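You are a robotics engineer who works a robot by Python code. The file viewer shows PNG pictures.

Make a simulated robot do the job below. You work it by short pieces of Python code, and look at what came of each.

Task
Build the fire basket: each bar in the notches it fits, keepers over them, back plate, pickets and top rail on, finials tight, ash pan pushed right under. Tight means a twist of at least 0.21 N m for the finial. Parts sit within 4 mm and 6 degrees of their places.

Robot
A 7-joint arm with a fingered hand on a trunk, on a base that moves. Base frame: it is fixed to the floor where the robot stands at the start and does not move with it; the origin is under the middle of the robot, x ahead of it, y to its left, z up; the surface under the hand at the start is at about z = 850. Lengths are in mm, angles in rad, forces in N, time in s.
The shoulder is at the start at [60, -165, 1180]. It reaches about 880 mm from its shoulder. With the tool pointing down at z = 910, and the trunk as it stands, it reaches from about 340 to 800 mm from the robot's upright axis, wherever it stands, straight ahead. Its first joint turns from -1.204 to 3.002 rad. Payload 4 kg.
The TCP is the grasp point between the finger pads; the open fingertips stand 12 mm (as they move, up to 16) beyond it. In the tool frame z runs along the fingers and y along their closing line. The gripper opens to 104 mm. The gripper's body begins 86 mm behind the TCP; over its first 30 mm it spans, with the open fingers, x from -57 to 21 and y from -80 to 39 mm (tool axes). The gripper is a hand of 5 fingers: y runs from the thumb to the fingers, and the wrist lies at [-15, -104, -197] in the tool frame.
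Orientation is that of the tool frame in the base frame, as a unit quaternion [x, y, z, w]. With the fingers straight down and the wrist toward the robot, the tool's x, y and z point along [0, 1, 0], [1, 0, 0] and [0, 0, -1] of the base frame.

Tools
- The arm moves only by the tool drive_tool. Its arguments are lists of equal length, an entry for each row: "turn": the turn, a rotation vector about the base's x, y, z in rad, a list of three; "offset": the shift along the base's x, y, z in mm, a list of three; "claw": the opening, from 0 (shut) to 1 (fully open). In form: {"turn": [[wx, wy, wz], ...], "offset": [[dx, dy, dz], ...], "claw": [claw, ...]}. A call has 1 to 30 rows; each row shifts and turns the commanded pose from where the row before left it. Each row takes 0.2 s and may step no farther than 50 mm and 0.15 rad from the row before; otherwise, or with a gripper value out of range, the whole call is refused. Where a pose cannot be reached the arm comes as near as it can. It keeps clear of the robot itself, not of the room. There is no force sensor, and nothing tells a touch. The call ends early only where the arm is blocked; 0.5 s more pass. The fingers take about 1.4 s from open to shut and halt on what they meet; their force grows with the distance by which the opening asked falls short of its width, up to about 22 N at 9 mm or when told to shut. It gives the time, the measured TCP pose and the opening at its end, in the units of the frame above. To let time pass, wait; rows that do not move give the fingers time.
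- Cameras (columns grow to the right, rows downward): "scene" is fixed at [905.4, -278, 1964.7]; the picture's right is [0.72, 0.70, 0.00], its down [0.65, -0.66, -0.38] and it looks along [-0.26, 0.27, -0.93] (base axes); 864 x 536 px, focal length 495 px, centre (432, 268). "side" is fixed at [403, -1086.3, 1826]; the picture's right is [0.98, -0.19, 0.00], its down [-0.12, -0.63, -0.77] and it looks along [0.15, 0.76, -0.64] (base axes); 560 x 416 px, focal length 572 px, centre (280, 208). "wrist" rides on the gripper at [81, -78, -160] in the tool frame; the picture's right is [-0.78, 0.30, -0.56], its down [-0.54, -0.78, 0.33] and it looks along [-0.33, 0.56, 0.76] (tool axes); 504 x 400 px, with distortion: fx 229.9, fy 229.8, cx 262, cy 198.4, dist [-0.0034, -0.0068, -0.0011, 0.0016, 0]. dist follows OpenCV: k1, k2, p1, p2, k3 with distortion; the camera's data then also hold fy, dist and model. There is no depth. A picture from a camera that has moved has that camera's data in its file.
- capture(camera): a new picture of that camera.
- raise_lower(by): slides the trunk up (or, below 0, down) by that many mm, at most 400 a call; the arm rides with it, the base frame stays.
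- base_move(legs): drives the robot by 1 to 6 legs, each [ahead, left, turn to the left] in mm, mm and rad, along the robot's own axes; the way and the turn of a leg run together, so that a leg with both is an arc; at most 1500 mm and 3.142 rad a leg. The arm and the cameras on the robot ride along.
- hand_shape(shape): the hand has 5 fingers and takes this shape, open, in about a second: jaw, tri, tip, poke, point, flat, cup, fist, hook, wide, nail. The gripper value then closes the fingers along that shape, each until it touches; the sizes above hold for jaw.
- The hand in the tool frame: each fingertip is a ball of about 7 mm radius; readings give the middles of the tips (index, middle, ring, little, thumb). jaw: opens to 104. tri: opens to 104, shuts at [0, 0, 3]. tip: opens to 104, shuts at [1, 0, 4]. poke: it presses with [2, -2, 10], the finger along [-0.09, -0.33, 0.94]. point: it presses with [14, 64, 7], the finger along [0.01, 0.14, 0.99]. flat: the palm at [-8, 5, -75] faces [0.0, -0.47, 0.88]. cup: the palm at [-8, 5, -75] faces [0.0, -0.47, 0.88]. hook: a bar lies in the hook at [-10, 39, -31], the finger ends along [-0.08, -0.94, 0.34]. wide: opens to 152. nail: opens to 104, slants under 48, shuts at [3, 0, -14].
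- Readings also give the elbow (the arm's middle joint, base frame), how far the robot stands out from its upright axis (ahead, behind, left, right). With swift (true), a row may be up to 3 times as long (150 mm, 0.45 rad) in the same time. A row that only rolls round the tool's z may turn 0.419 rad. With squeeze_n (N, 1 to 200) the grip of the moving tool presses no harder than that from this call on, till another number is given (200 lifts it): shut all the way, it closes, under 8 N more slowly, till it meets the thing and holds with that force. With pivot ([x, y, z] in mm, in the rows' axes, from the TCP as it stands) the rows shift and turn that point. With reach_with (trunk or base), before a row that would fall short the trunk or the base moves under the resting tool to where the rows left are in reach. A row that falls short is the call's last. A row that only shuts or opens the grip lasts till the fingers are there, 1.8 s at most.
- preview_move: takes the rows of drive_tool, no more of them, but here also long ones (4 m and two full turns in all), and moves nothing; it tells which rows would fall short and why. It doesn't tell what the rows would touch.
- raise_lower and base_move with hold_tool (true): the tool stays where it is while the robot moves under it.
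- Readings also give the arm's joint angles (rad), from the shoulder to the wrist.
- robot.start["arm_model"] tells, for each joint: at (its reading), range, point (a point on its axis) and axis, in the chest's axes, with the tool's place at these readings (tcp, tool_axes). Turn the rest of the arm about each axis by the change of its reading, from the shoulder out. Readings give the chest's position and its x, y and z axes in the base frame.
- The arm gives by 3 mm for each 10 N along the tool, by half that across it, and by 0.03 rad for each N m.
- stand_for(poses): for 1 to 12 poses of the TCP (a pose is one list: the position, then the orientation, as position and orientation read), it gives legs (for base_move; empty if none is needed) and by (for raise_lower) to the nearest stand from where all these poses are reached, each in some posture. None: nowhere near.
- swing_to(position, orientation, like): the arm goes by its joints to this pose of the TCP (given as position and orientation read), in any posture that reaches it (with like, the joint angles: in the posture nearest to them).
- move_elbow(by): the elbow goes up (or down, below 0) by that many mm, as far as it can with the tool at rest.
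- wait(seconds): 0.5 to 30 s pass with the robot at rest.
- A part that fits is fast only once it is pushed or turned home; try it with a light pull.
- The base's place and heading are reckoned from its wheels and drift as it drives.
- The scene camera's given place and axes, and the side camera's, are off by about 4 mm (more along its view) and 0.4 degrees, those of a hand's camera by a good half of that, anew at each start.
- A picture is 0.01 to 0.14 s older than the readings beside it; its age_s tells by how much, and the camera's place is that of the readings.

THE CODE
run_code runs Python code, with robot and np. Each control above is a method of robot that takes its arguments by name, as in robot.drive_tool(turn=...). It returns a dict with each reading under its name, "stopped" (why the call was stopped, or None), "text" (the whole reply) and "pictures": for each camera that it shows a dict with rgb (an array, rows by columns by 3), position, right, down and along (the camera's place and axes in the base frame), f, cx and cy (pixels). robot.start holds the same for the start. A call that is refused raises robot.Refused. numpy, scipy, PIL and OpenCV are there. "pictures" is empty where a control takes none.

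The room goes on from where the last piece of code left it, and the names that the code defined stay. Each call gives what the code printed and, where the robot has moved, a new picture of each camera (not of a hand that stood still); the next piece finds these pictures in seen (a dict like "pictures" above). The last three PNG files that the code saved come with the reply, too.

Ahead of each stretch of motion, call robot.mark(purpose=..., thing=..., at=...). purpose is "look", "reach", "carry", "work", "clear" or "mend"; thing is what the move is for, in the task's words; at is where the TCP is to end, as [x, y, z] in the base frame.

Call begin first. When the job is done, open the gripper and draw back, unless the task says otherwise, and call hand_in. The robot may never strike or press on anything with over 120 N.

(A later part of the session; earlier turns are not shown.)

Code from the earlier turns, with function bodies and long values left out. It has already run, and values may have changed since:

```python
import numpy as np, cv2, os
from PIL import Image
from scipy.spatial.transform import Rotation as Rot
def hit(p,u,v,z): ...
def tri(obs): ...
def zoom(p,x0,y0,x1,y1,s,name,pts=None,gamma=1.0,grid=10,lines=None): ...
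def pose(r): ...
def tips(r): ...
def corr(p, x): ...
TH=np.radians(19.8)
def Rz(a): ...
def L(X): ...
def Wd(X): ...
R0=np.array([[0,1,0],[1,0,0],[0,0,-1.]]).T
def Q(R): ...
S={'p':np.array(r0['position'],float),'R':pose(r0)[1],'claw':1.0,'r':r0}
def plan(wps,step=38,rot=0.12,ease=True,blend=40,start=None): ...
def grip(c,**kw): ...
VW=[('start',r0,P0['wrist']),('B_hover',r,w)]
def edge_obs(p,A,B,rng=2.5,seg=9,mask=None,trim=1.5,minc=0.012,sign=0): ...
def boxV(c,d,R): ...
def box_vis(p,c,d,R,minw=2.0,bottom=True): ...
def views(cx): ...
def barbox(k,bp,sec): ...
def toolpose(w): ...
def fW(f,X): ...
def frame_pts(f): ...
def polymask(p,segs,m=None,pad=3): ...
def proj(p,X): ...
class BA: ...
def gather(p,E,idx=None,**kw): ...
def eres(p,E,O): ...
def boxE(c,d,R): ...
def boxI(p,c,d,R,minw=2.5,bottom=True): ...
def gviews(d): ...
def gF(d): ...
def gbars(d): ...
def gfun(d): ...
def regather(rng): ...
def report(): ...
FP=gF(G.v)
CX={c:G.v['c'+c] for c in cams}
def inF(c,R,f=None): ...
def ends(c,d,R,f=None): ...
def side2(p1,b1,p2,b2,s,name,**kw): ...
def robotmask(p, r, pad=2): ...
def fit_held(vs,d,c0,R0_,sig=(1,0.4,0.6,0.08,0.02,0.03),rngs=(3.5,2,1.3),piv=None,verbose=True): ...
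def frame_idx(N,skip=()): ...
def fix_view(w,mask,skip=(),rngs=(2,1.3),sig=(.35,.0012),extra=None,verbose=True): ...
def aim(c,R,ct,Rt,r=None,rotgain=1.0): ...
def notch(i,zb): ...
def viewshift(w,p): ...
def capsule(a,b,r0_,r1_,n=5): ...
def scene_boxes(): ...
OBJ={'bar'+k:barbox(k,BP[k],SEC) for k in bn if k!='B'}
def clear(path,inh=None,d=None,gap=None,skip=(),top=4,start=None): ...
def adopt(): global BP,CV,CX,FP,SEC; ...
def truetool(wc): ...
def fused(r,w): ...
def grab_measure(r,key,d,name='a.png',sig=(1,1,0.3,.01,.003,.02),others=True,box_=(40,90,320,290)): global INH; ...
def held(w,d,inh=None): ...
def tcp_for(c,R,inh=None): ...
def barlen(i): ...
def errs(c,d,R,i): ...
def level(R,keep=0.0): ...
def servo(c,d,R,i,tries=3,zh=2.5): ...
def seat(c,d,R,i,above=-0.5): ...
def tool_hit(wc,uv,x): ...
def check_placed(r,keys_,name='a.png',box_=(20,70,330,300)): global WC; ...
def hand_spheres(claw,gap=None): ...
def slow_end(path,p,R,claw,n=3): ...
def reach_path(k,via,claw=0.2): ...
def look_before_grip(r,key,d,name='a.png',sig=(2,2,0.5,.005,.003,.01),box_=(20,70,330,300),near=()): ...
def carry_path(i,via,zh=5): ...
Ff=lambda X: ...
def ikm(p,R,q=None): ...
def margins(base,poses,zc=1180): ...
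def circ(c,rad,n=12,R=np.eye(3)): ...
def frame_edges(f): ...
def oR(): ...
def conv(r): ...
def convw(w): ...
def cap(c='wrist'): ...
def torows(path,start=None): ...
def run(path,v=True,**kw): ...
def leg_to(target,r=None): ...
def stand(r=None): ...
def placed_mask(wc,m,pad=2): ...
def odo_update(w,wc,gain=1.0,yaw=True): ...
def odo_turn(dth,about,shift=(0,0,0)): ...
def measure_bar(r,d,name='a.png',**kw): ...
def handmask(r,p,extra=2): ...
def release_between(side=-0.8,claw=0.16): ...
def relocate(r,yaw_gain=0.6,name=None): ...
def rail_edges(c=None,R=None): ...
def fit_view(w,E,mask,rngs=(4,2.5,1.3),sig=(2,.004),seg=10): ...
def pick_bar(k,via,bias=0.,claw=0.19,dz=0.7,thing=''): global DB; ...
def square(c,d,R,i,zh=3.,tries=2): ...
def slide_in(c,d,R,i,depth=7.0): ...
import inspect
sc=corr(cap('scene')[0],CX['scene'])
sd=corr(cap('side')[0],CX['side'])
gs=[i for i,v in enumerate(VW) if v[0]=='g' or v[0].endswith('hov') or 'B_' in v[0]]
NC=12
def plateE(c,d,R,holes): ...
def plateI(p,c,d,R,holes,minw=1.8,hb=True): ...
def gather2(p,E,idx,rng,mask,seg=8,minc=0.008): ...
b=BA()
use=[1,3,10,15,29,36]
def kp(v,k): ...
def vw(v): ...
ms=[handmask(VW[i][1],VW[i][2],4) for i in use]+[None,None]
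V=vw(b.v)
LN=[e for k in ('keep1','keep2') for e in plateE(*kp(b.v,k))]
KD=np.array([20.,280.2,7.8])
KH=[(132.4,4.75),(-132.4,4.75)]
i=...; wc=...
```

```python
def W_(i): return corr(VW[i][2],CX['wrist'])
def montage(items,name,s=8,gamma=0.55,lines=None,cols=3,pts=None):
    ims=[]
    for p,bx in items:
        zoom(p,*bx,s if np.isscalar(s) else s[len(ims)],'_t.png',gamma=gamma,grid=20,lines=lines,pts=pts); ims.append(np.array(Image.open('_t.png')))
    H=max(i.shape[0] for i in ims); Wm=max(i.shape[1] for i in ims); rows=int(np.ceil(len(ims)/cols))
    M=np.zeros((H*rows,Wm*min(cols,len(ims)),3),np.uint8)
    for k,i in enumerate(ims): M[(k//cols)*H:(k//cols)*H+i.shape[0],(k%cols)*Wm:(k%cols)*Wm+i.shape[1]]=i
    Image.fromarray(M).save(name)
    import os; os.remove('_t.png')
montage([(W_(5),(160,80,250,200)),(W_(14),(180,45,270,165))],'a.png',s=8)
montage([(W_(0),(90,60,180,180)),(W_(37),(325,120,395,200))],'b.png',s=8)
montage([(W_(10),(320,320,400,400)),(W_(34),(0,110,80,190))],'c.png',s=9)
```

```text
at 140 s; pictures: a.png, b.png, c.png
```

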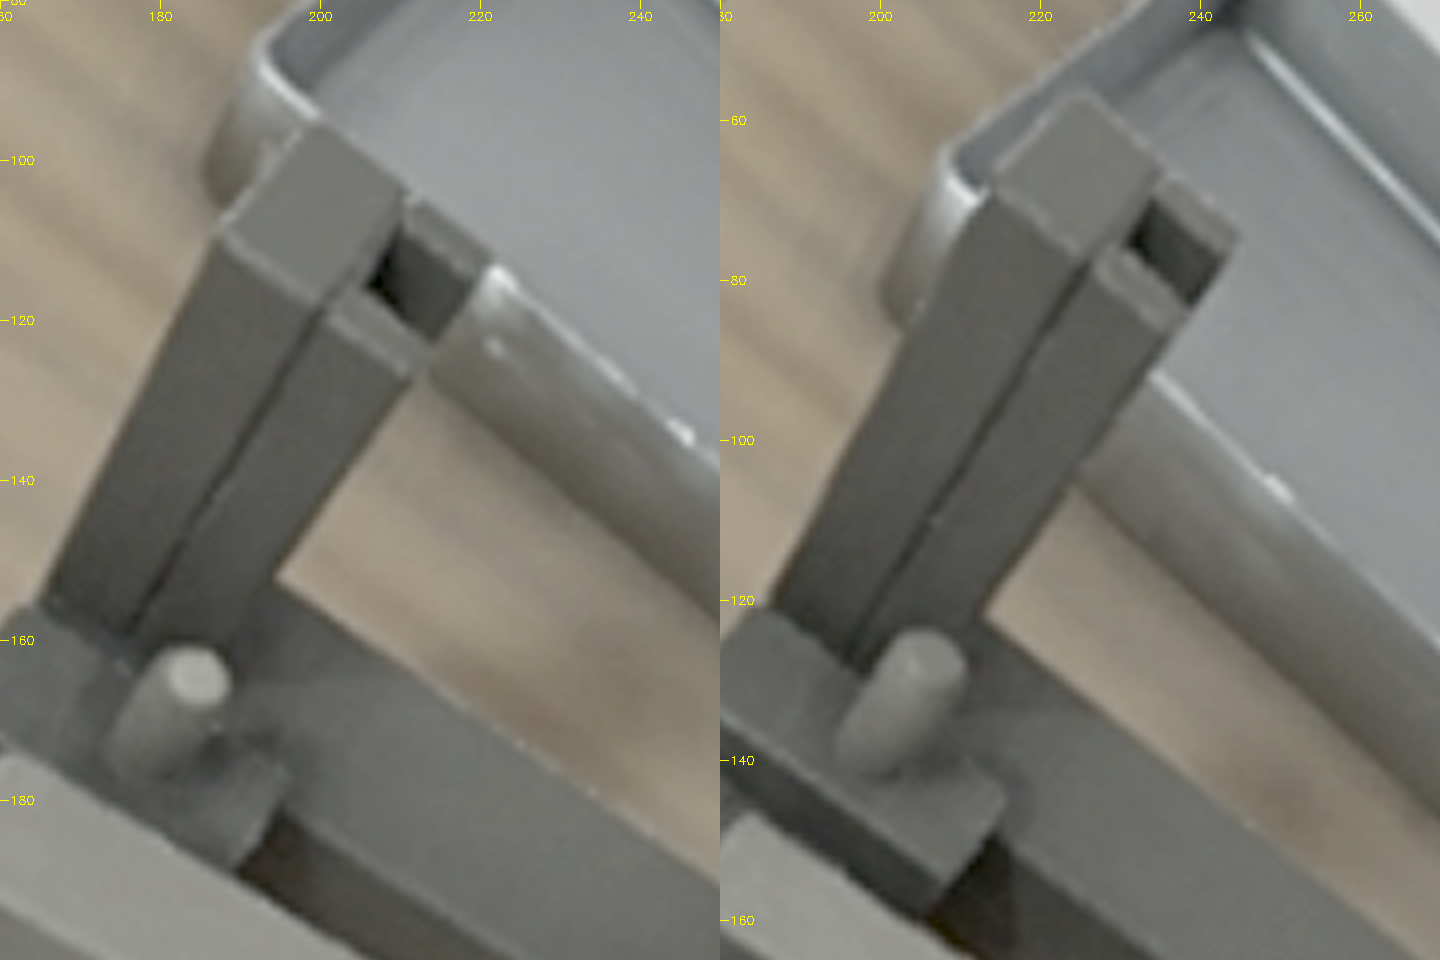

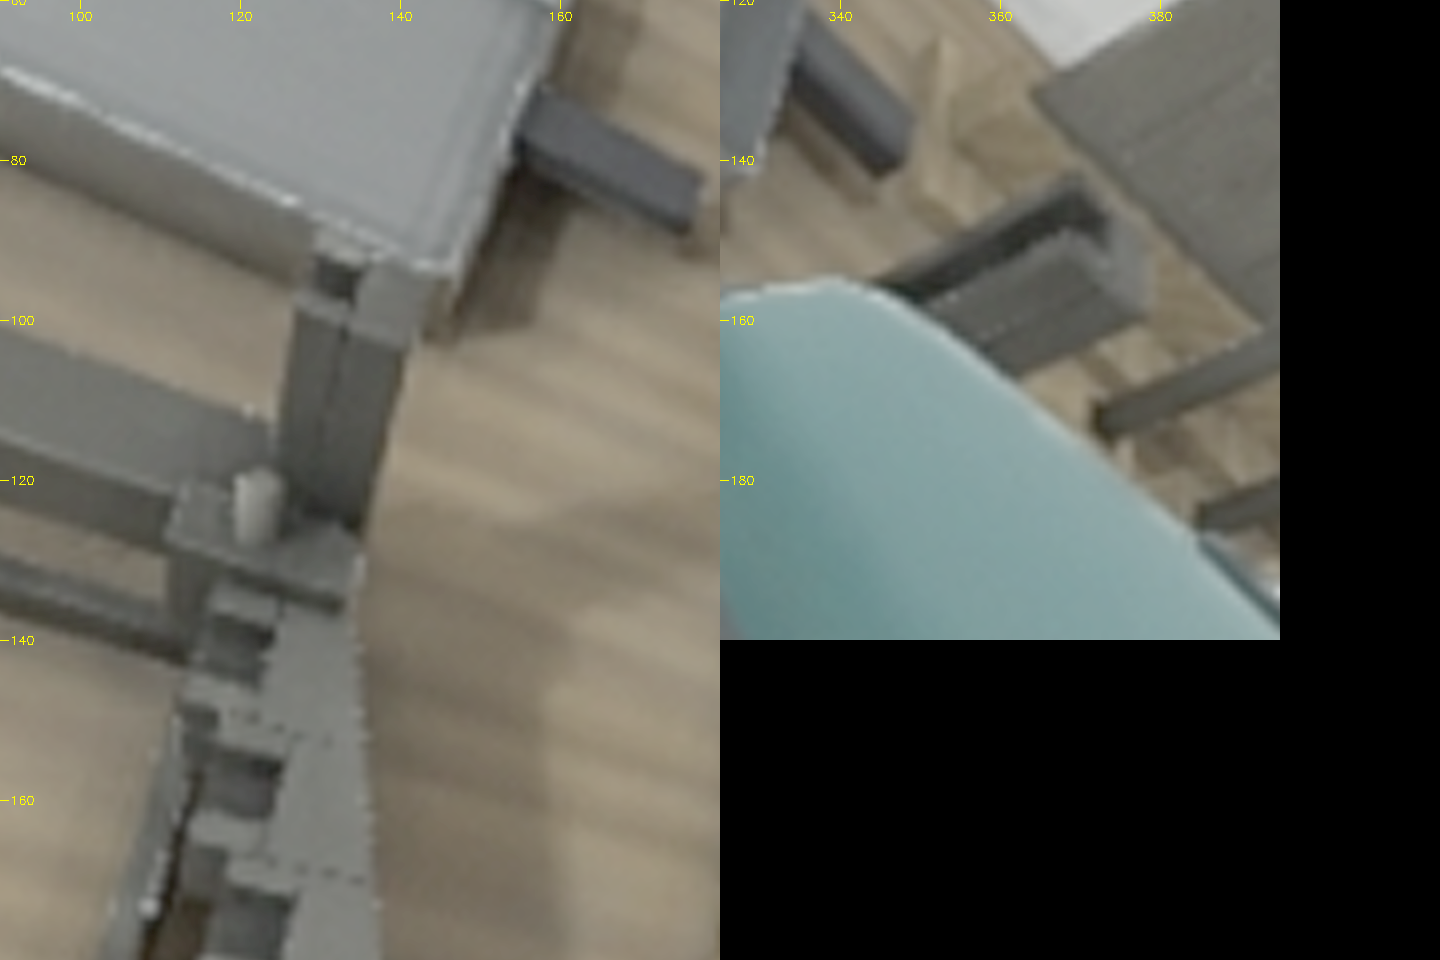

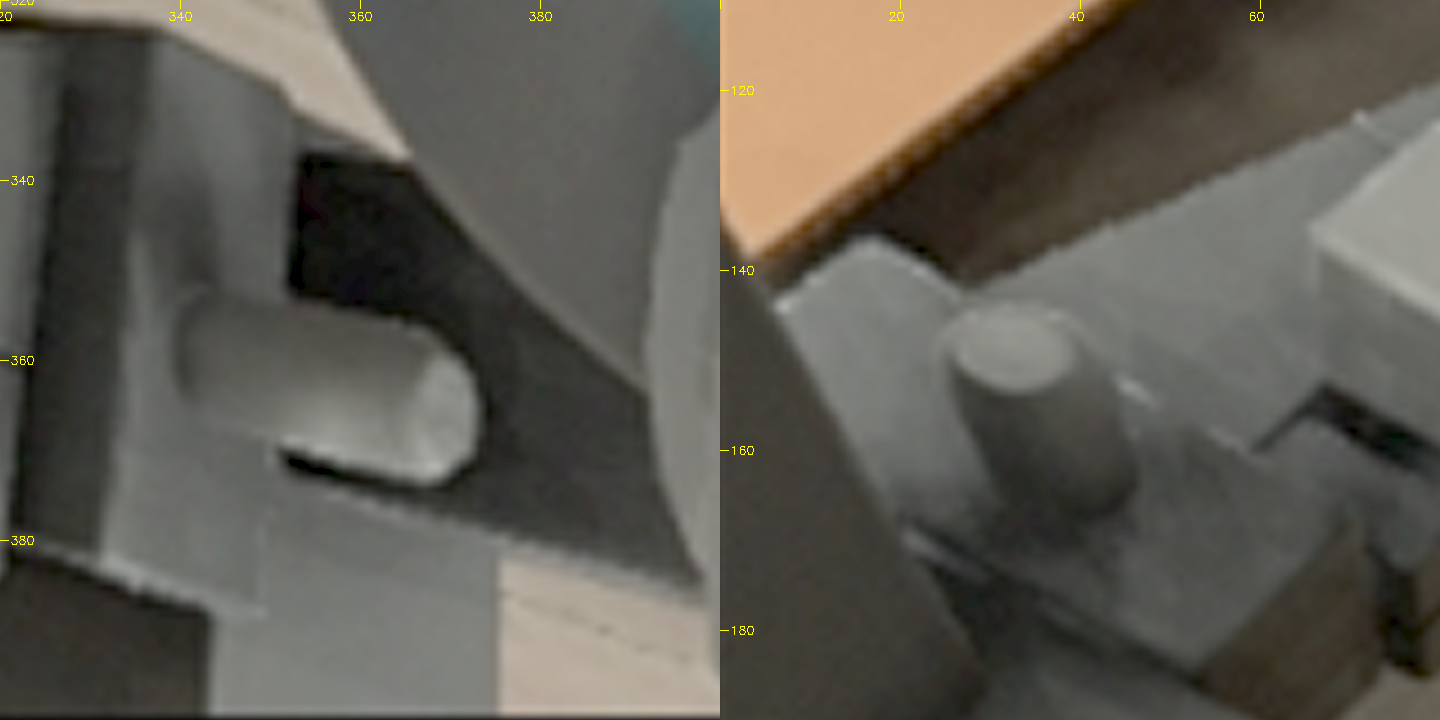

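```python
def FV(i):
    nm,r,w=VW[i]; hm=handmask(r,w); wc0=corr(w,CX['wrist'])
    m=hm.copy()
    if nm in('m','B_hov7'):
        pm,Rm=toolpose(w); m=polymask(wc0,boxV(pm+Rm@[0,-1,8],[14,300,20],Rm@R0.T),m,4)
    return fix_view(w,m,rngs=(3,2,1.3),sig=(.8,.002),verbose=False),hm
idxs=[0,5,6,8,11,14,16,19,21,23,24,28,30,32,34,35,37,39,10]
FVs={i:FV(i) for i in idxs}
p=FVs[5][0]
for uv in [(187,109),(199.5,95),(211,104),(200,118.5),(205,115),(213.5,123),(211,127),(210,108),(212.5,104),(221.5,112),(218.5,116)]:
    print(uv,np.round(Ff(hit(p,*uv,985)) if False else inF(hit(p,*uv,985),np.eye(3))[0],1))
p=FVs[14][0]
for uv in [(213.5,69),(225,56),(236,65),(225.5,78),(230,75),(238.5,83),(236,87),(235,70),(237,66),(245,74.5),(242.5,78)]:
    print(uv,np.round(inF(hit(p,*uv,985),np.eye(3))[0],1))
print(inF(tri([(FVs[5][0],187,109),(FVs[14][0],213.5,69)])[0] if isinstance(tri([(FVs[5][0],187,109),(FVs[14][0],213.5,69)]),tuple) else tri([(FVs[5][0],187,109),(FVs[14][0],213.5,69)]),np.eye(3))[0])
```

```text
(187, 109) [289.5 102.7 985. ]
(199.5, 95) [307.  102.4 985. ]
(211, 104) [307.1  93.2 985. ]
(200, 118.5) [289.8  93.1 985. ]
(205, 115) [295.1  92.  985. ]
(213.5, 123) [294.   84.7 985. ]
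(211, 127) [289.6  84.5 985. ]
(210, 108) [303.3  92.1 985. ]
(212.5, 104) [308.   92.4 985. ]
(221.5, 112) [307.4  84.5 985. ]
(218.5, 116) [302.3  84.6 985. ]
(213.5, 69) [285.7 101.9 985. ]
(225, 56) [305.5 102.3 985. ]
(236, 65) [306.5  93.2 985. ]
(225.5, 78) [287.   92.9 985. ]
(230, 75) [292.8  92.  985. ]
(238.5, 83) [292.4  84.5 985. ]
(236, 87) [287.2  84.2 985. ]
(235, 70) [301.1  91.6 985. ]
(237, 66) [306.4  92.2 985. ]
(245, 74.5) [305.3  84.5 985. ]
(242.5, 78) [300.   84.4 985. ]
[298.3437207  103.96275838 975.71380687]
at 140 s; pictures: none, as the robot has not moved
```

```python
def bpost_edges(q,s,cam=None):
    ua,us0,us1,ub,v0,v1,v2,zt,zc=q; F=lambda u,v,z:fW(FP,[u,s*v,z]); E=[]
    # top outline of the block
    E+=[(F(ua,v2,zt),F(ub,v2,zt)),(F(ua,v1,zt),F(ua,v2,zt)),(F(ub,v1,zt),F(ub,v2,zt)),(F(us0,v1,zt),F(us1,v1,zt))]
    # cheeks
    E+=[(F(ua,v0,zc),F(ua,v1,zc)),(F(us0,v0,zc),F(us0,v1,zc)),(F(us1,v0,zc),F(us1,v1,zc)),(F(ub,v0,zc),F(ub,v1,zc))]
    # uprights
    E+=[(F(ua,v2,930),F(ua,v2,zt)),(F(ua,v1,945),F(ua,v1,zt)),(F(ua,v0,935),F(ua,v0,zc)),(F(us0,v0,935),F(us0,v0,zc)),(F(us1,v0,935),F(us1,v0,zc)),(F(ub,v0,935),F(ub,v0,zc)),(F(ub,v2,930),F(ub,v2,zt))]
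    return np.array(E)
def bp_idx(p,q,s):
    o=inF(p['position'],np.eye(3))[0]; v=o[1]*s; idx=list(range(8))+[9]
    if v<q[4]-3: idx+=[8]+([10,11,12,13] if v<q[4]-100 else [13] if v<q[4]-30 else [])
    elif v>q[6]+5: idx+=[10,14]
    else: idx+=[8,10]
    return idx
b=BA(); b.add('q',[295,300.5,309,314,85.5,93.5,104,979,979],[4,4,4,4,3,3,3,8,8])
# start from hand-picked corners
pk=[(5,(187,109),(0,6)),(5,(199.5,95),(3,6)),(5,(211,104),(3,5)),(5,(200,118.5),(0,5)),(5,(205,115),(1,5)),(5,(213.5,123),(1,4)),(5,(211,127),(0,4)),(5,(210,108),(2,5)),(5,(221.5,112),(3,4)),(5,(218.5,116),(2,4)),
    (14,(213.5,69),(0,6)),(14,(225,56),(3,6)),(14,(236,65),(3,5)),(14,(225.5,78),(0,5)),(14,(230,75),(1,5)),(14,(238.5,83),(1,4)),(14,(236,87),(0,4)),(14,(235,70),(2,5)),(14,(245,74.5),(3,4)),(14,(242.5,78),(2,4))]
pr=[(0,(126.5,97),(0,4)),(0,(141.5,104),(0,6)),(0,(129.5,88),(3,4)),(37,(379,159),(0,6)),(37,(369,141.5),(3,4))]
b.solve(lambda v:[(proj(FVs[i][0],fW(FP,[v['q'][a],v['q'][c_],v['q'][7]]))[0]-uv)/0.7 for i,uv,(a,c_) in pk]+[(proj(FVs[i][0],fW(FP,[v['q'][a],-v['q'][c_],v['q'][7]]))[0]-uv)/0.7 for i,uv,(a,c_) in pr]+[[(v['q'][7]-v['q'][8])/0.3]])
print(np.round(b.v['q'],1))
vs=[FVs[i] for i in idxs if i!=10]
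for rng in (1.6,1.2):
    Os=[[gather(p,bpost_edges(b.v['q'],s),bp_idx(p,b.v['q'],s),rng=rng,seg=7,mask=m,trim=1.0,minc=0.008) for s in(1,-1)] for p,m in vs]
    b.solve(lambda v:[eres(p,bpost_edges(v['q'],s),O)/0.35 for (p,m),OO in zip(vs,Os) for s,O in zip((1,-1),OO)])
    print(np.round(b.v['q'],2),np.round(b.sd['q'],2))
BP=b.v['q'].copy()
LN=list(bpost_edges(BP,1))+list(bpost_edges(BP,-1))
montage([(FVs[5][0],(160,80,250,200)),(FVs[14][0],(180,45,270,165))],'a.png',s=8,lines=LN)
montage([(FVs[0][0],(90,60,180,180)),(FVs[37][0],(325,120,395,200))],'b.png',s=8,lines=LN)
```

```text
[294.7 300.  308.5 313.5  84.5  93.  103.4 979.5 979.5]
[294.16 300.07 309.31 313.33  84.2   92.68 103.61 979.57 979.48] [0.1  0.13 0.14 0.12 0.04 0.04 0.03 0.07 0.07]
[294.11 300.02 309.26 313.24  84.17  92.68 103.61 979.59 979.52] [0.1  0.13 0.15 0.12 0.04 0.03 0.03 0.07 0.07]
at 140 s; pictures: a.png, b.png
```

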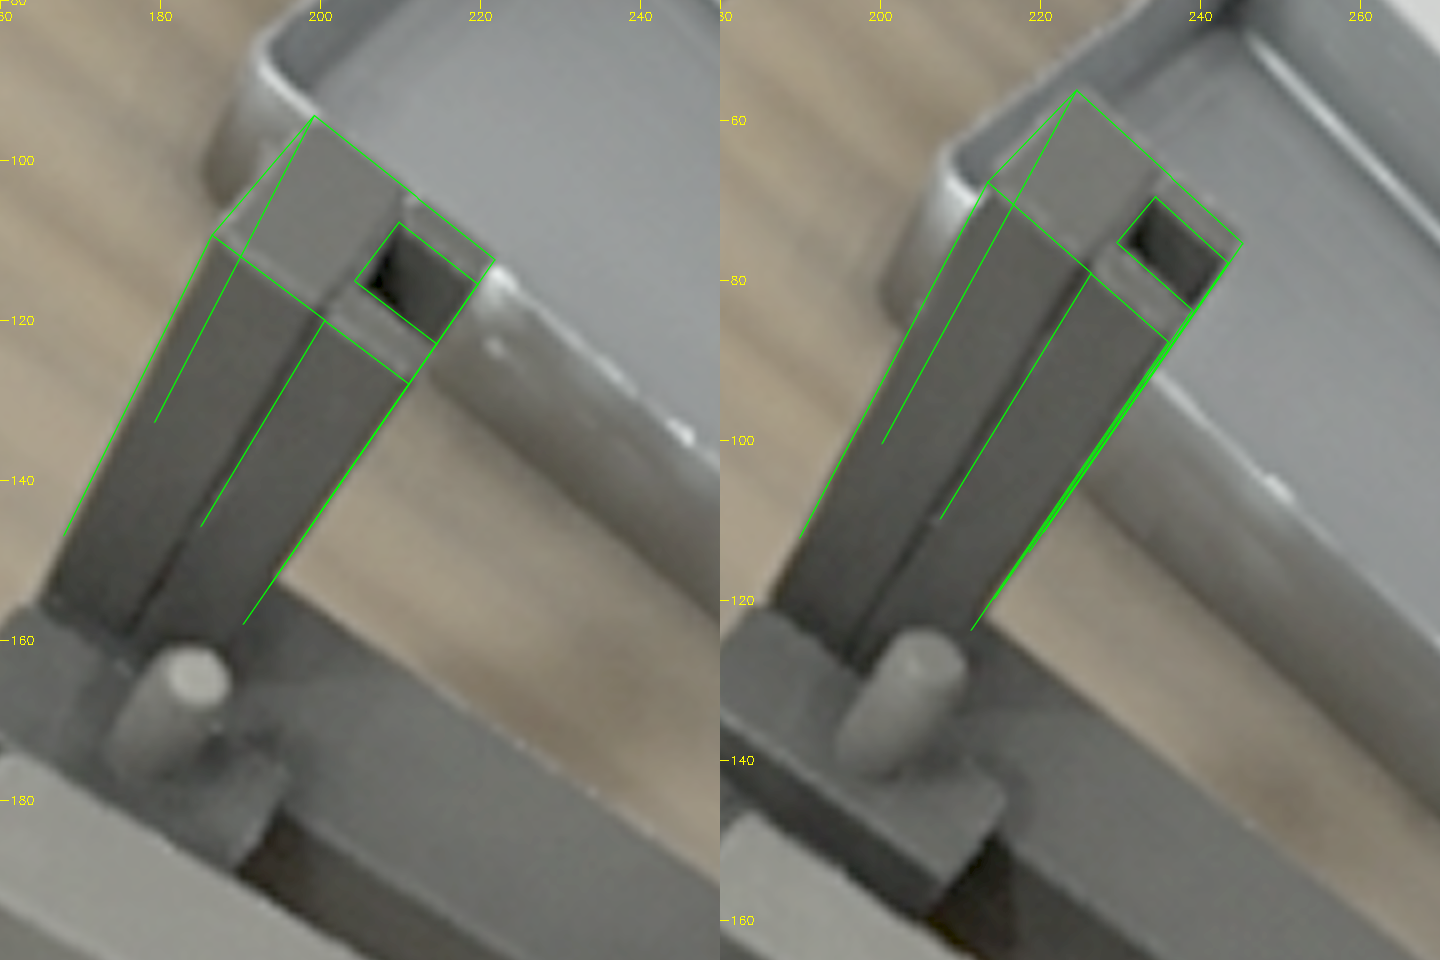

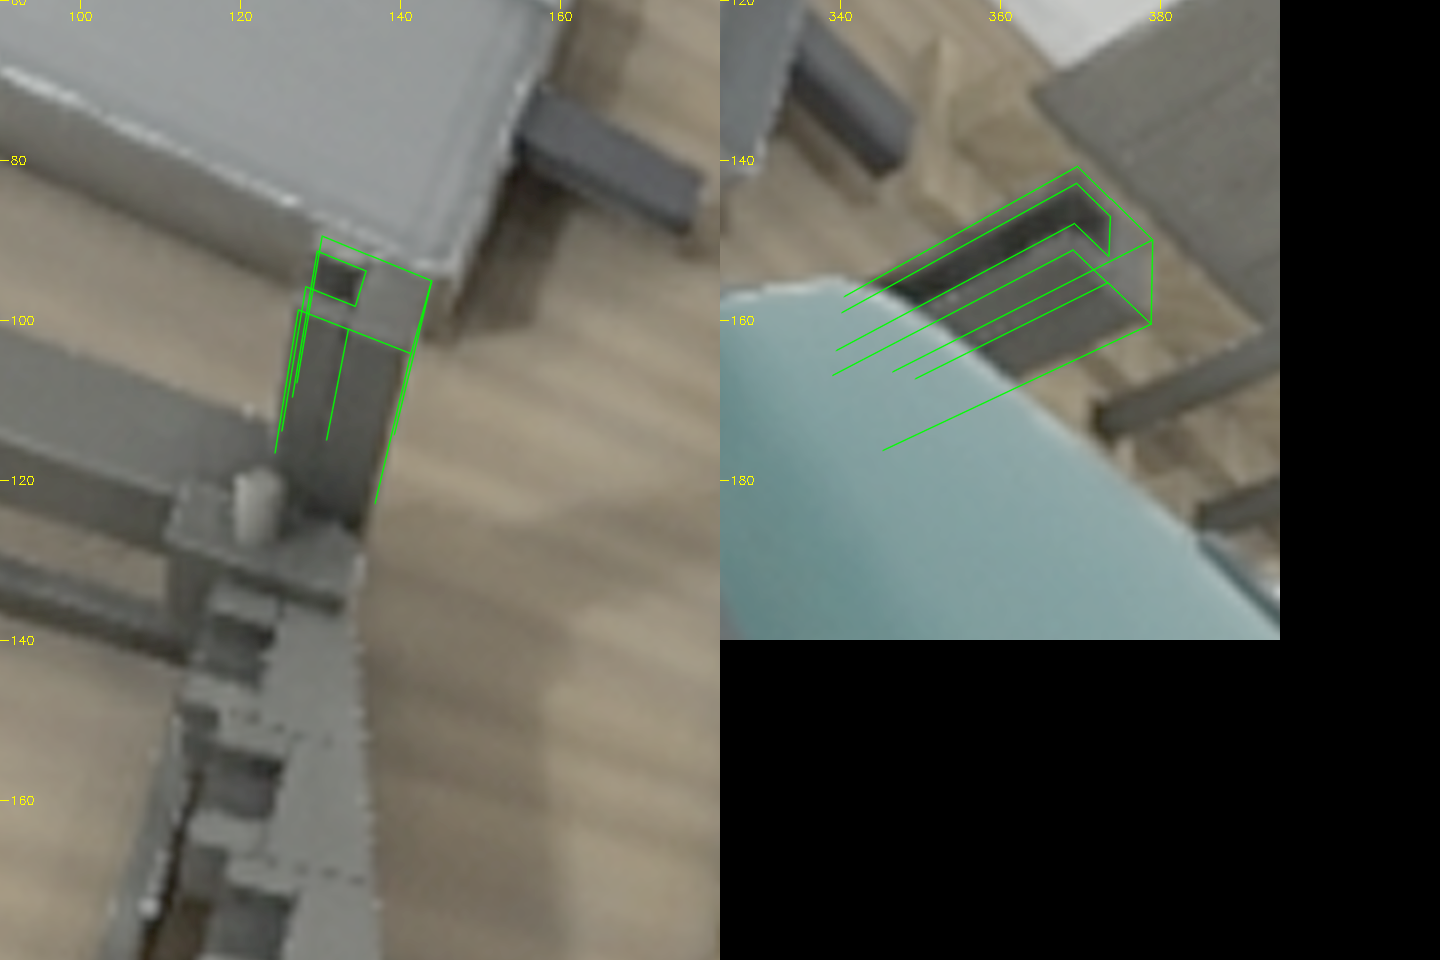

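```python
def cylE(p,A,B,r0,r1=None):
    A=np.array(A,float);B=np.array(B,float); r1=r0 if r1 is None else r1
    ax=(B-A)/np.linalg.norm(B-A); v=p['position']-(A+B)/2; v=v-ax*(v@ax); D=np.linalg.norm(v); v/=D; n=np.cross(ax,v); c_=r0/D; s_=np.sqrt(1-c_*c_)
    return np.array([[A+r0*(v*c_+sg*n*s_),B+r1*(v*c_+sg*n*s_)] for sg in(1,-1)])
b=BA(); b.add('r',[3.8],[1]); b.add('rt',[3.],[1]); b.add('z',[941.7],[2])
pins={'FL':(24.6,152.6),'FR':(24.6,-152.6),'BL':(280.7,84.9),'BR':(280.7,-84.9)}
for k,x in pins.items(): b.add(k,x,[1,1])
def pinE(p,v,k):
    u_,v_=v[k]; return np.r_[cylE(p,fW(FP,[u_,v_,927]),fW(FP,[u_,v_,v['z'][0]-2]),v['r'][0]),circ(fW(FP,[u_,v_,v['z'][0]]),v['rt'][0],6)]
vs=[FVs[i] for i in idxs]
for rng in (1.8,1.3):
    Os=[[gather(p,pinE(p,b.v,k),rng=rng,seg=5,mask=m,trim=0.1,minc=0.008) for k in pins] for p,m in vs]
    b.solve(lambda v:[eres(p,pinE(p,v,k),O)/0.35 for (p,m),OO in zip(vs,Os) for k,O in zip(pins,OO)])
    print({k:np.round(x,2).tolist() for k,x in b.v.items()},{k:np.round(x,2).tolist() for k,x in b.sd.items()})
its=[(FVs[10][0],(330,335,390,395)),(FVs[34][0],(5,125,65,185)),(FVs[5][0],(155,140,215,200)),(FVs[30][0],(335,335,395,395)),(FVs[0][0],(105,265,165,325)),(FVs[0][0],(95,95,155,155))]
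ims=[]
for p,bx in its:
    zoom(p,*bx,8,'c.png',gamma=0.55,grid=20,lines=[e for k in pins for e in pinE(p,b.v,k) if (e[0]-p['position'])@p['along']>30]); ims.append(np.array(Image.open('c.png')))
Image.fromarray(np.vstack([np.hstack(ims[:3]),np.hstack(ims[3:])])).save('c.png')
```

```text
{'r': [3.99], 'rt': [3.2], 'z': [942.51], 'FL': [24.4, 153.24], 'FR': [24.4, -152.36], 'BL': [280.64, 85.19], 'BR': [279.89, -84.33]} {'r': [0.03], 'rt': [0.04], 'z': [0.12], 'FL': [0.08, 0.1], 'FR': [0.1, 0.07], 'BL': [0.14, 0.04], 'BR': [0.26, 0.17]}
{'r': [3.99], 'rt': [3.14], 'z': [942.72], 'FL': [24.27, 153.32], 'FR': [24.04, -152.43], 'BL': [280.45, 85.15], 'BR': [279.92, -84.3]} {'r': [0.03], 'rt': [0.04], 'z': [0.1], 'FL': [0.07, 0.08], 'FR': [0.08, 0.07], 'BL': [0.12, 0.04], 'BR': [0.26, 0.17]}
at 140 s; pictures: c.png
```

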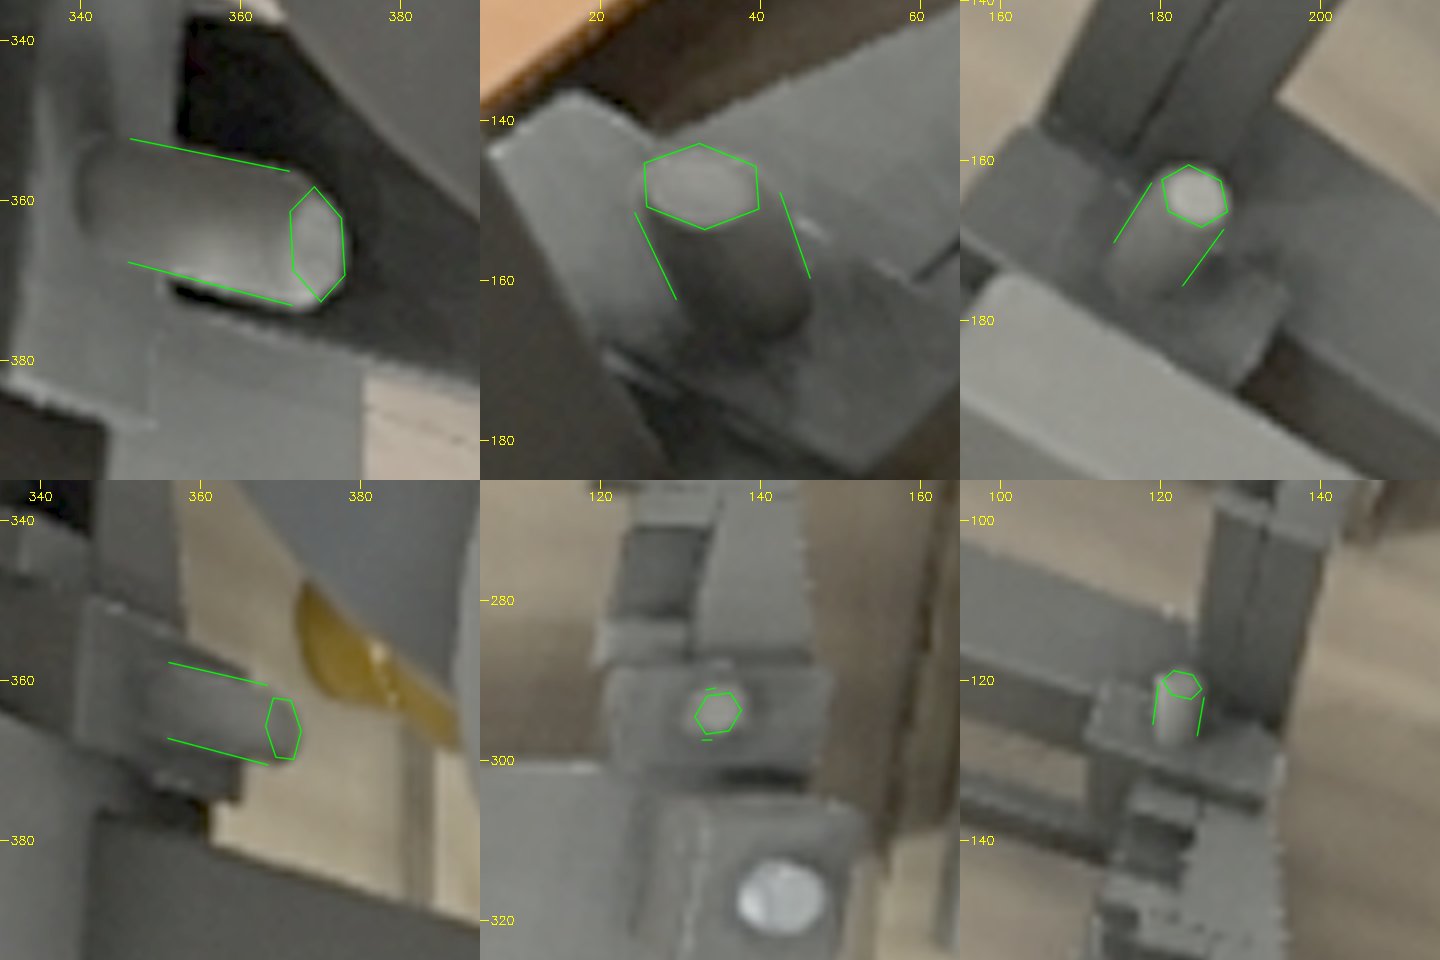

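```python
PIN={'FL':(24.3,153.1),'FR':(24.2,-152.5),'BL':(280.4,85.1),'BR':(280.2,-84.5)}; PZT=942.6
def pinW(k,z=PZT): return fW(FP,[*PIN[k],z])
_sb=scene_boxes
def scene_boxes():
    B=_sb(); Rf=Rz(FP['th'])
    for s,n in ((1,'L'),(-1,'R')): B['bpost'+n]=(fW(FP,[303.7,s*94,915]),np.array([20,19.6,129.2]),Rf)
    for k in PIN: B['pin'+k]=(pinW(k,932.6),np.array([8,8,20.]),Rf)
    return B
def fit_plate(vs,d,holes,c0,R0_,sig=(1,0.5,0.6,0.05,0.02,0.03),rngs=(3.5,2,1.3),verbose=True):
    b=BA(); b.add('t',np.zeros(3),[sig[1],sig[0],sig[2]]); b.add('r',np.zeros(3),[sig[4],sig[3],sig[5]])
    def pz(v): return c0+R0_@v['t'],d,R0_@Rot.from_rotvec(v['r']).as_matrix(),holes
    for k,rng in enumerate(rngs):
        Os=[gather2(p,plateE(*pz(b.v)),plateI(p,*pz(b.v),hb=k>0),rng if 'dist' in p else 1.2,m,minc=0.008 if 'dist' in p else 0.02) if (k or 'dist' in p) else np.zeros((0,7)) for p,m,sg in vs]
        b.solve(lambda v:[eres(p,plateE(*pz(v)),O)/sg for (p,m,sg),O in zip(vs,Os)])
    es=[eres(p,plateE(*pz(b.v)),O) for (p,m,sg),O in zip(vs,Os)]
    if verbose: print('plate: n',[len(e) for e in es],'rms',[round(float(np.sqrt(np.mean(e**2))),2) for e in es if len(e)],'shift',np.round(b.v['t'],2),'turn',np.round(b.v['r']*1000,1),'sd',np.round(b.sd['t'],2),np.round(b.sd['r']*1000,1))
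    return pz(b.v)[:3]
print(S['r']['fingertips'],S['r']['finger_gap'])
c,d,R=OBJ['keep1']; Rg=R@R0; pg=c+R@[0.6,0,4.6]
pth=plan([(S['p']+Wd([5,-15,22]),None,0.2),(Wd([530,-300,978]),Rg,0.235),(pg+[0,0,80],Rg,0.235),(pg+[0,0,24],Rg,0.235)],blend=45)
clear(pth+[(pg,Rg,0.235)],top=6); print(len(pth),pg)
print(margins(stand(),[('',p,R_) for p,R_,_ in pth[::2]]+[('',pg,Rg)],1182).round(2))
```

```text
[[8.3, 14.9, 4.7], [-8.8, 15.9, 3.4], [-25.1, -5.8, -57.4], [-37.0, -8.0, -62.6], [-0.1, -16.3, 3.5]] 17.7
clear: hand-keep2 -1.0@14, hand-keep1 1.3@14, hand-table 12.0@14, hand-pG 28.9@0, hand-pC 30.0@0, hand-pA 31.3@0 of 15
14 [ 633.056465   -249.01961173  873.        ]
[0.59 0.52 0.38 0.28 0.2  0.18 0.21 0.24]
at 140 s; pictures: none, as the robot has not moved
```

```python
robot.mark(purpose='reach',thing='first keeper',at=pg.tolist())
r=run(pth)
def look_plate(r,key,holes,name='a.png',sig=(2,2,0.7,.005,.003,.008),box_=(0,70,350,320),rngs=(4,2.5,1.3)):
    w,_=cap(); w=fused(r,w); hm=handmask(r,w); wc=corr(w,CX['wrist']); c,d,R=OBJ[key]; VW.append((key,r,w))
    c,d,R=fit_plate([(wc,hm,0.3)],d,holes,c,R,sig=sig,rngs=rngs); pt,Rt=truetool(wc)
    print('in tool',np.round(Rt.T@(c-pt),2),np.round(Rot.from_matrix(R0@Rt.T@R).as_rotvec()*1000,1),r['fingertips'])
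    zoom(wc,*box_,4,name,gamma=0.6,grid=20,lines=list(plateE(c,d,R,holes)),pts=tips(r)); OBJ[key]=(c,d,R)
    return c,d,R,pt,Rt
c,d,R,pt,Rt=look_plate(r,'keep1',KH)
dl=c+R@[0.9,0,4.5]-pt; print('to go',np.round(L(dl),2))
```

```text
t=143.7 pos [ 632.2 -250.2  895.9] err [-0.8 -1.1 -1.1] rot err [ 3.7 -5.1  1.8] gap 21.9 q [ 1.35  1.76 -1.71  2.32 -2.46  1.07 -1.76] 
plate: n [95] rms [0.23] shift [-0.67 -0.52  0.15] turn [-3.1 -3.3  0.3] sd [0.1  0.15 0.22] [2.3 4.3 1. ]
in tool [-0.23 -0.77 26.57] [-3.7  1.  -1.3] [[9.3, 18.9, 3.9], [-7.5, 19.6, 3.7], [-24.9, -7.3, -56.0], [-35.3, -8.1, -61.6], [-0.9, -19.8, 3.1]]
to go [  0.23  -0.2  -22.07]
at 144 s; pictures: scene, wrist, side, a.png
```

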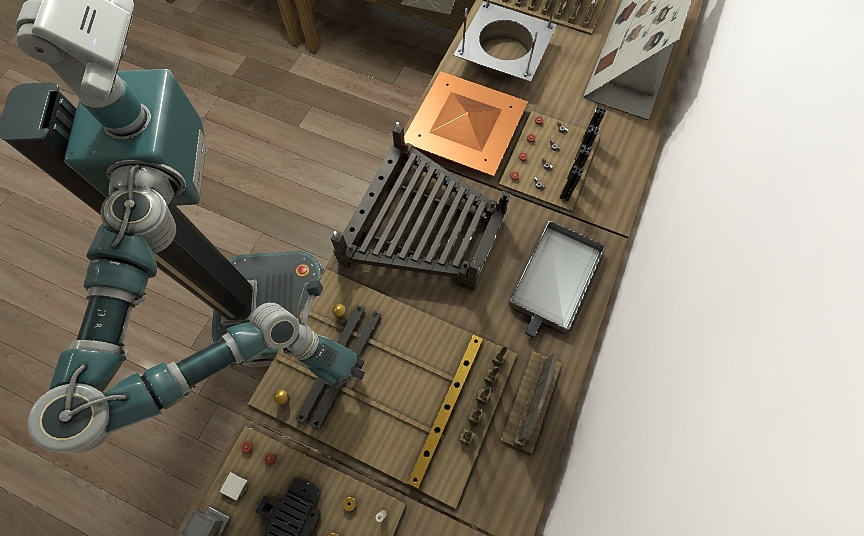

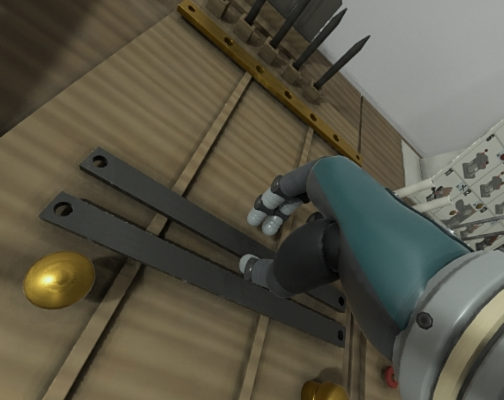

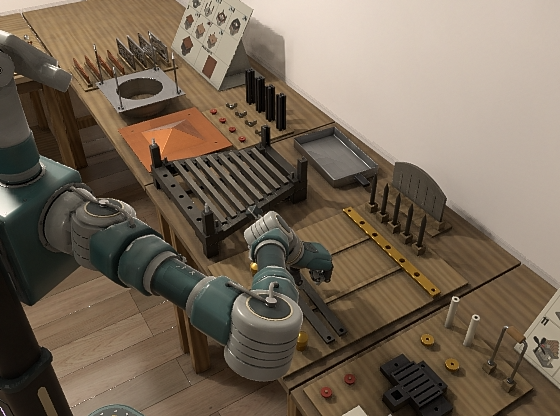

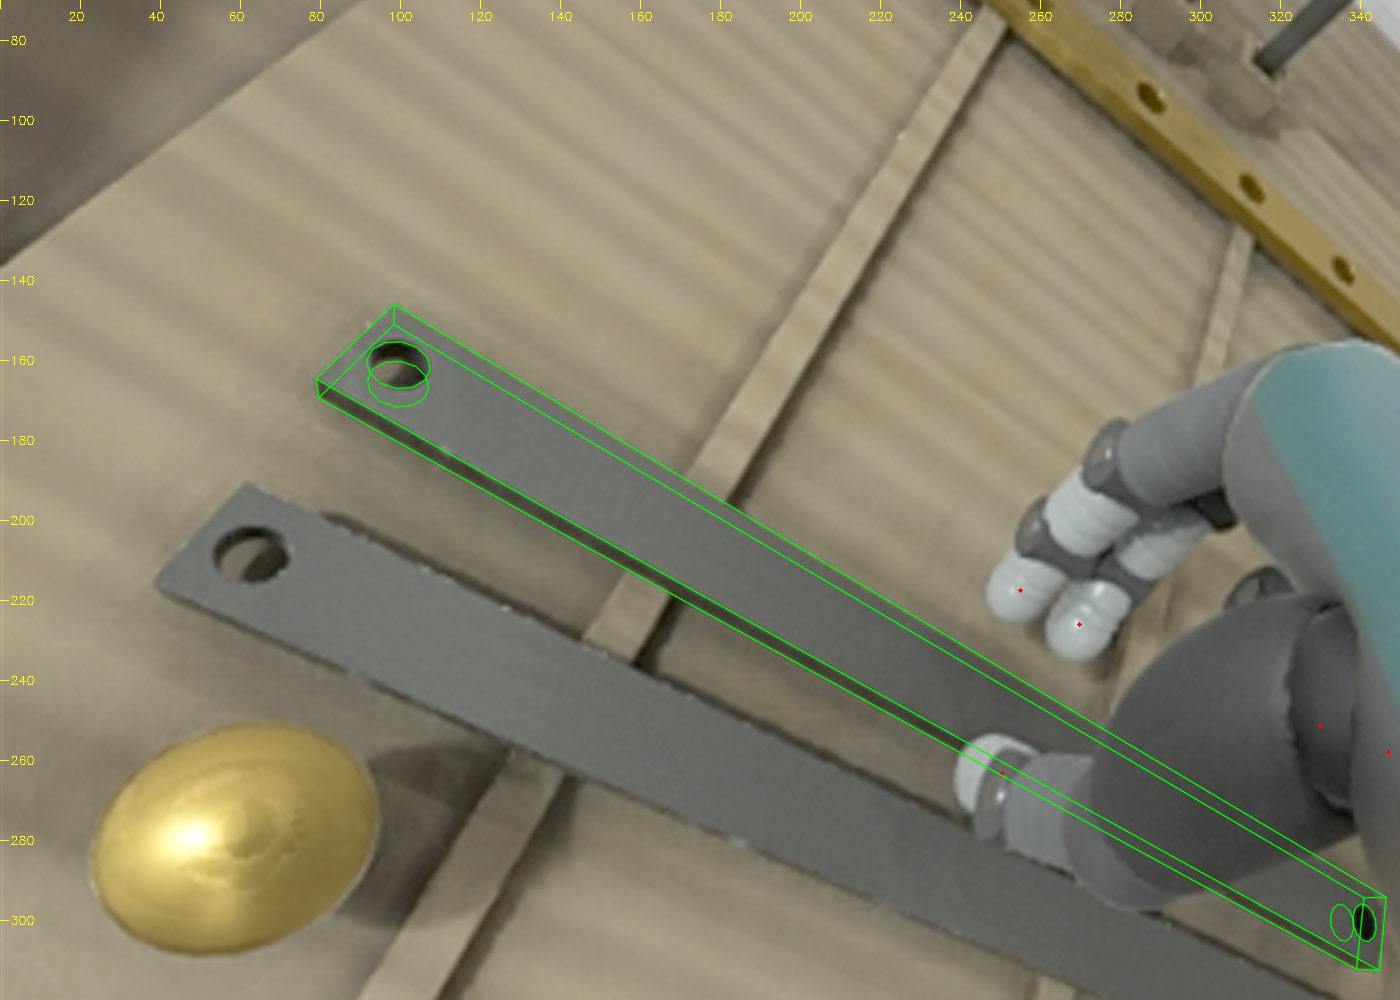

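```python
dl=c+R@[1.5,0,4.5]-pt; p_=S['p']+dl; cl=S['claw']
r=run([(S['p']+[dl[0],dl[1],-6],Rg,cl),(p_+[0,0,7],Rg,cl),(p_+[0,0,2],Rg,cl),(p_,Rg,cl)])
c,d,R,pt,Rt=look_plate(r,'keep1',KH,sig=(2,2,0.7,.005,.003,.01))
e=Rt.T@(c-pt)
if abs(e[0])<2 and abs(e[1])<3 and abs(e[2]-4.5)<1.5:
    r=grip(0.0); c,d,R,pt,Rt=look_plate(r,'keep1',KH,'b.png',sig=(1.5,2,0.7,.01,.003,.02))
    INH=(Rt.T@(c-pt),Rt.T@R)
```

```text
t=144.9 pos [ 633.4 -249.1  873.7] err [-0.5 -0.1 -1.2] rot err [ 2.1 -4.   1.8] gap 23.6 q [ 1.31  1.73 -1.75  2.3  -2.53  1.03 -1.7 ] 
plate: n [82] rms [0.16] shift [ 0.26  0.59 -0.82] turn [ 0.6 -4.4 -0.8] sd [0.2  0.18 0.47] [2.7 4.2 1.2]
in tool [ 0.15 -1.71  6.22] [-3.2 -3.7 -1.5] [[9.3, 18.9, 3.9], [-7.5, 19.6, 3.7], [-24.9, -7.3, -56.0], [-35.3, -8.1, -61.6], [0.7, -19.6, 2.4]]
at 145 s; pictures: scene, wrist, side, a.png
```

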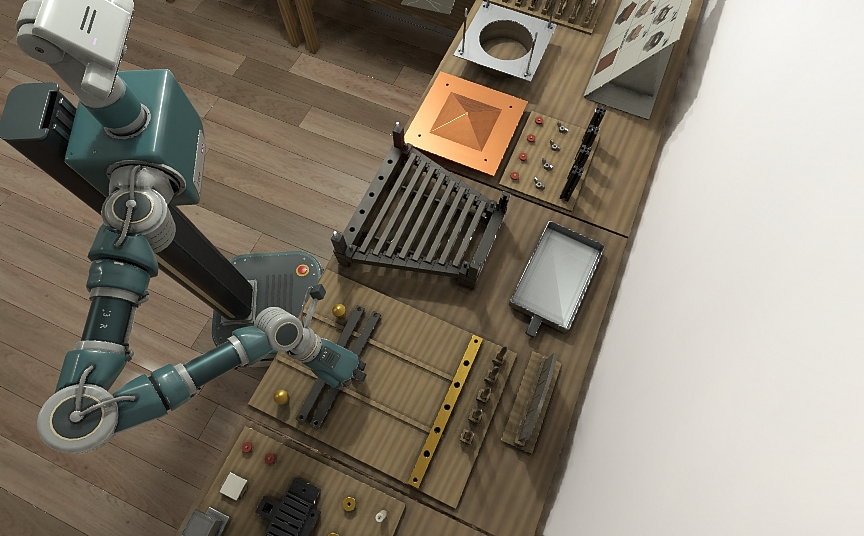

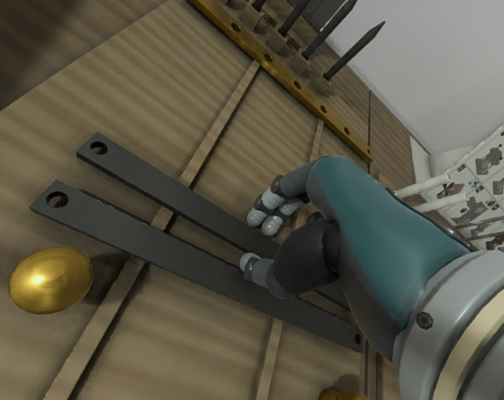

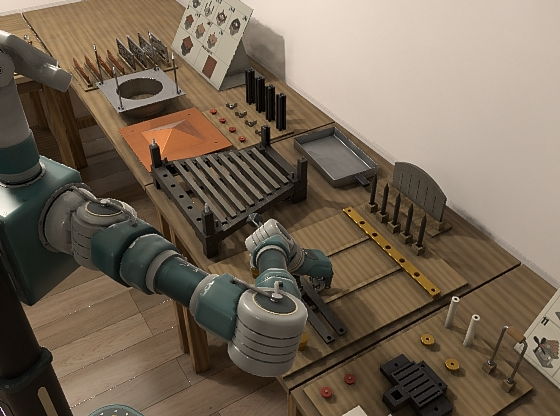

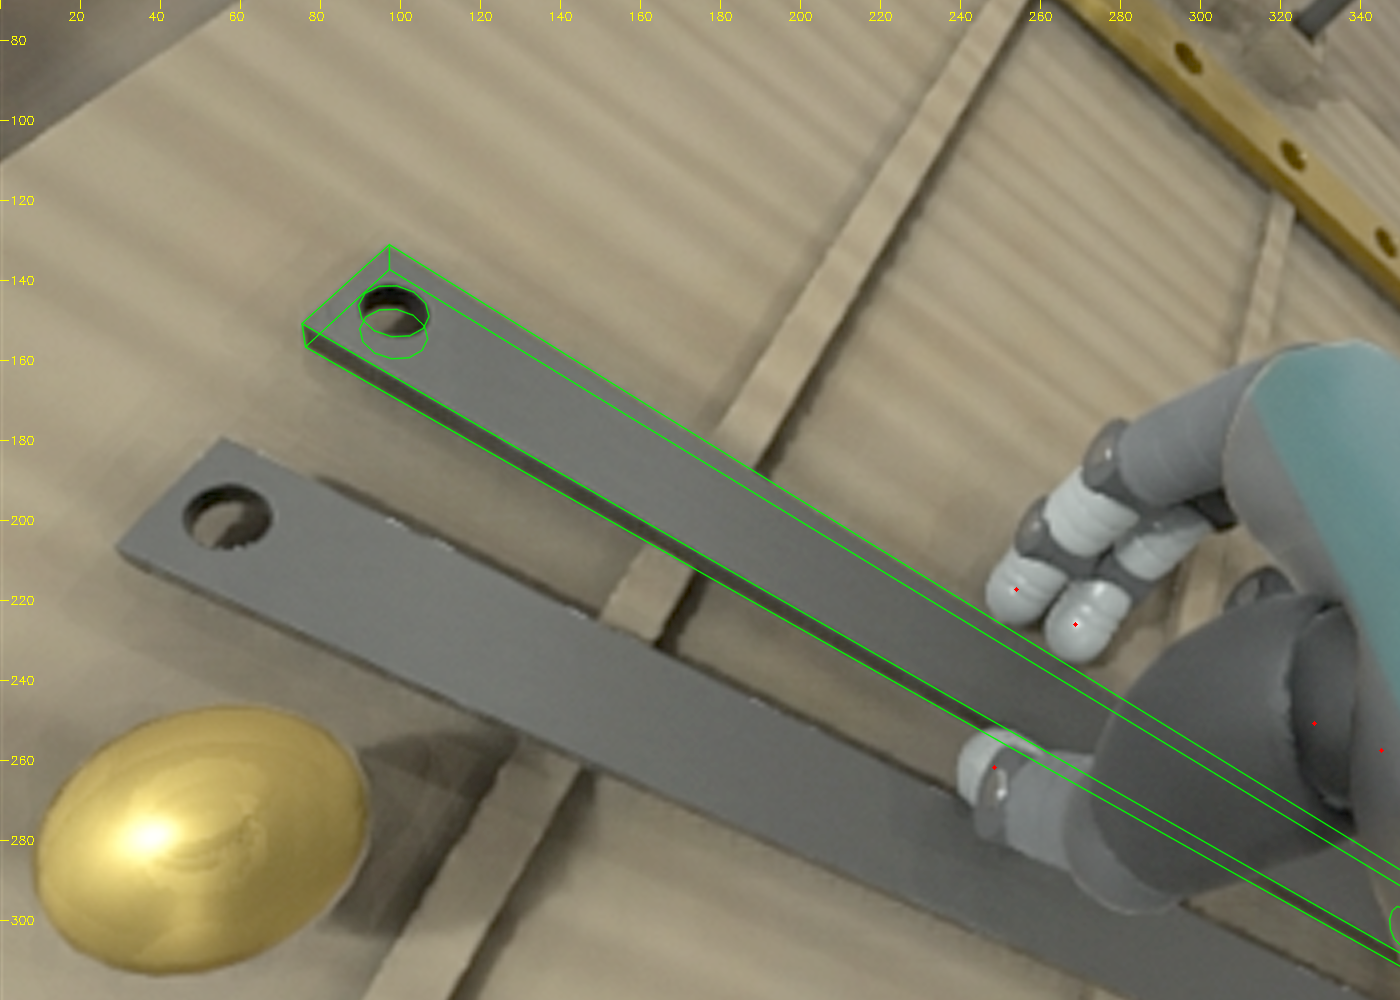

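```python
p_=S['p']+[0,0,-2.0]
r=run([(p_,Rg,cl),(p_,Rg,0.0)])
c,d,R,pt,Rt=look_plate(r,'keep1',KH,'b.png',sig=(1.5,2,0.7,.01,.003,.02),box_=(40,100,380,340))
INH=(Rt.T@(c-pt),Rt.T@R)
```

```text
t=145.9 pos [ 633.5 -248.3  871.4] err [-0.4  0.7 -1.5] rot err [ 2.1 -4.   1.8] gap 16.0 q [ 1.31  1.73 -1.75  2.29 -2.54  1.03 -1.69] 
plate: n [81] rms [0.16] shift [ 0.48 -0.1  -0.91] turn [ 0.3 -6.8  7.8] sd [0.2  0.18 0.47] [2.8 6.  1.2]
in tool [ 0.23 -1.65  4.54] [ -1.3 -10.1   5.7] [[9.2, 12.7, 3.7], [-9.4, 12.9, 2.3], [-25.0, -7.4, -57.4], [-35.9, -8.0, -64.0], [0.2, -16.0, 3.0]]
at 146 s; pictures: scene, wrist, side, b.png
```

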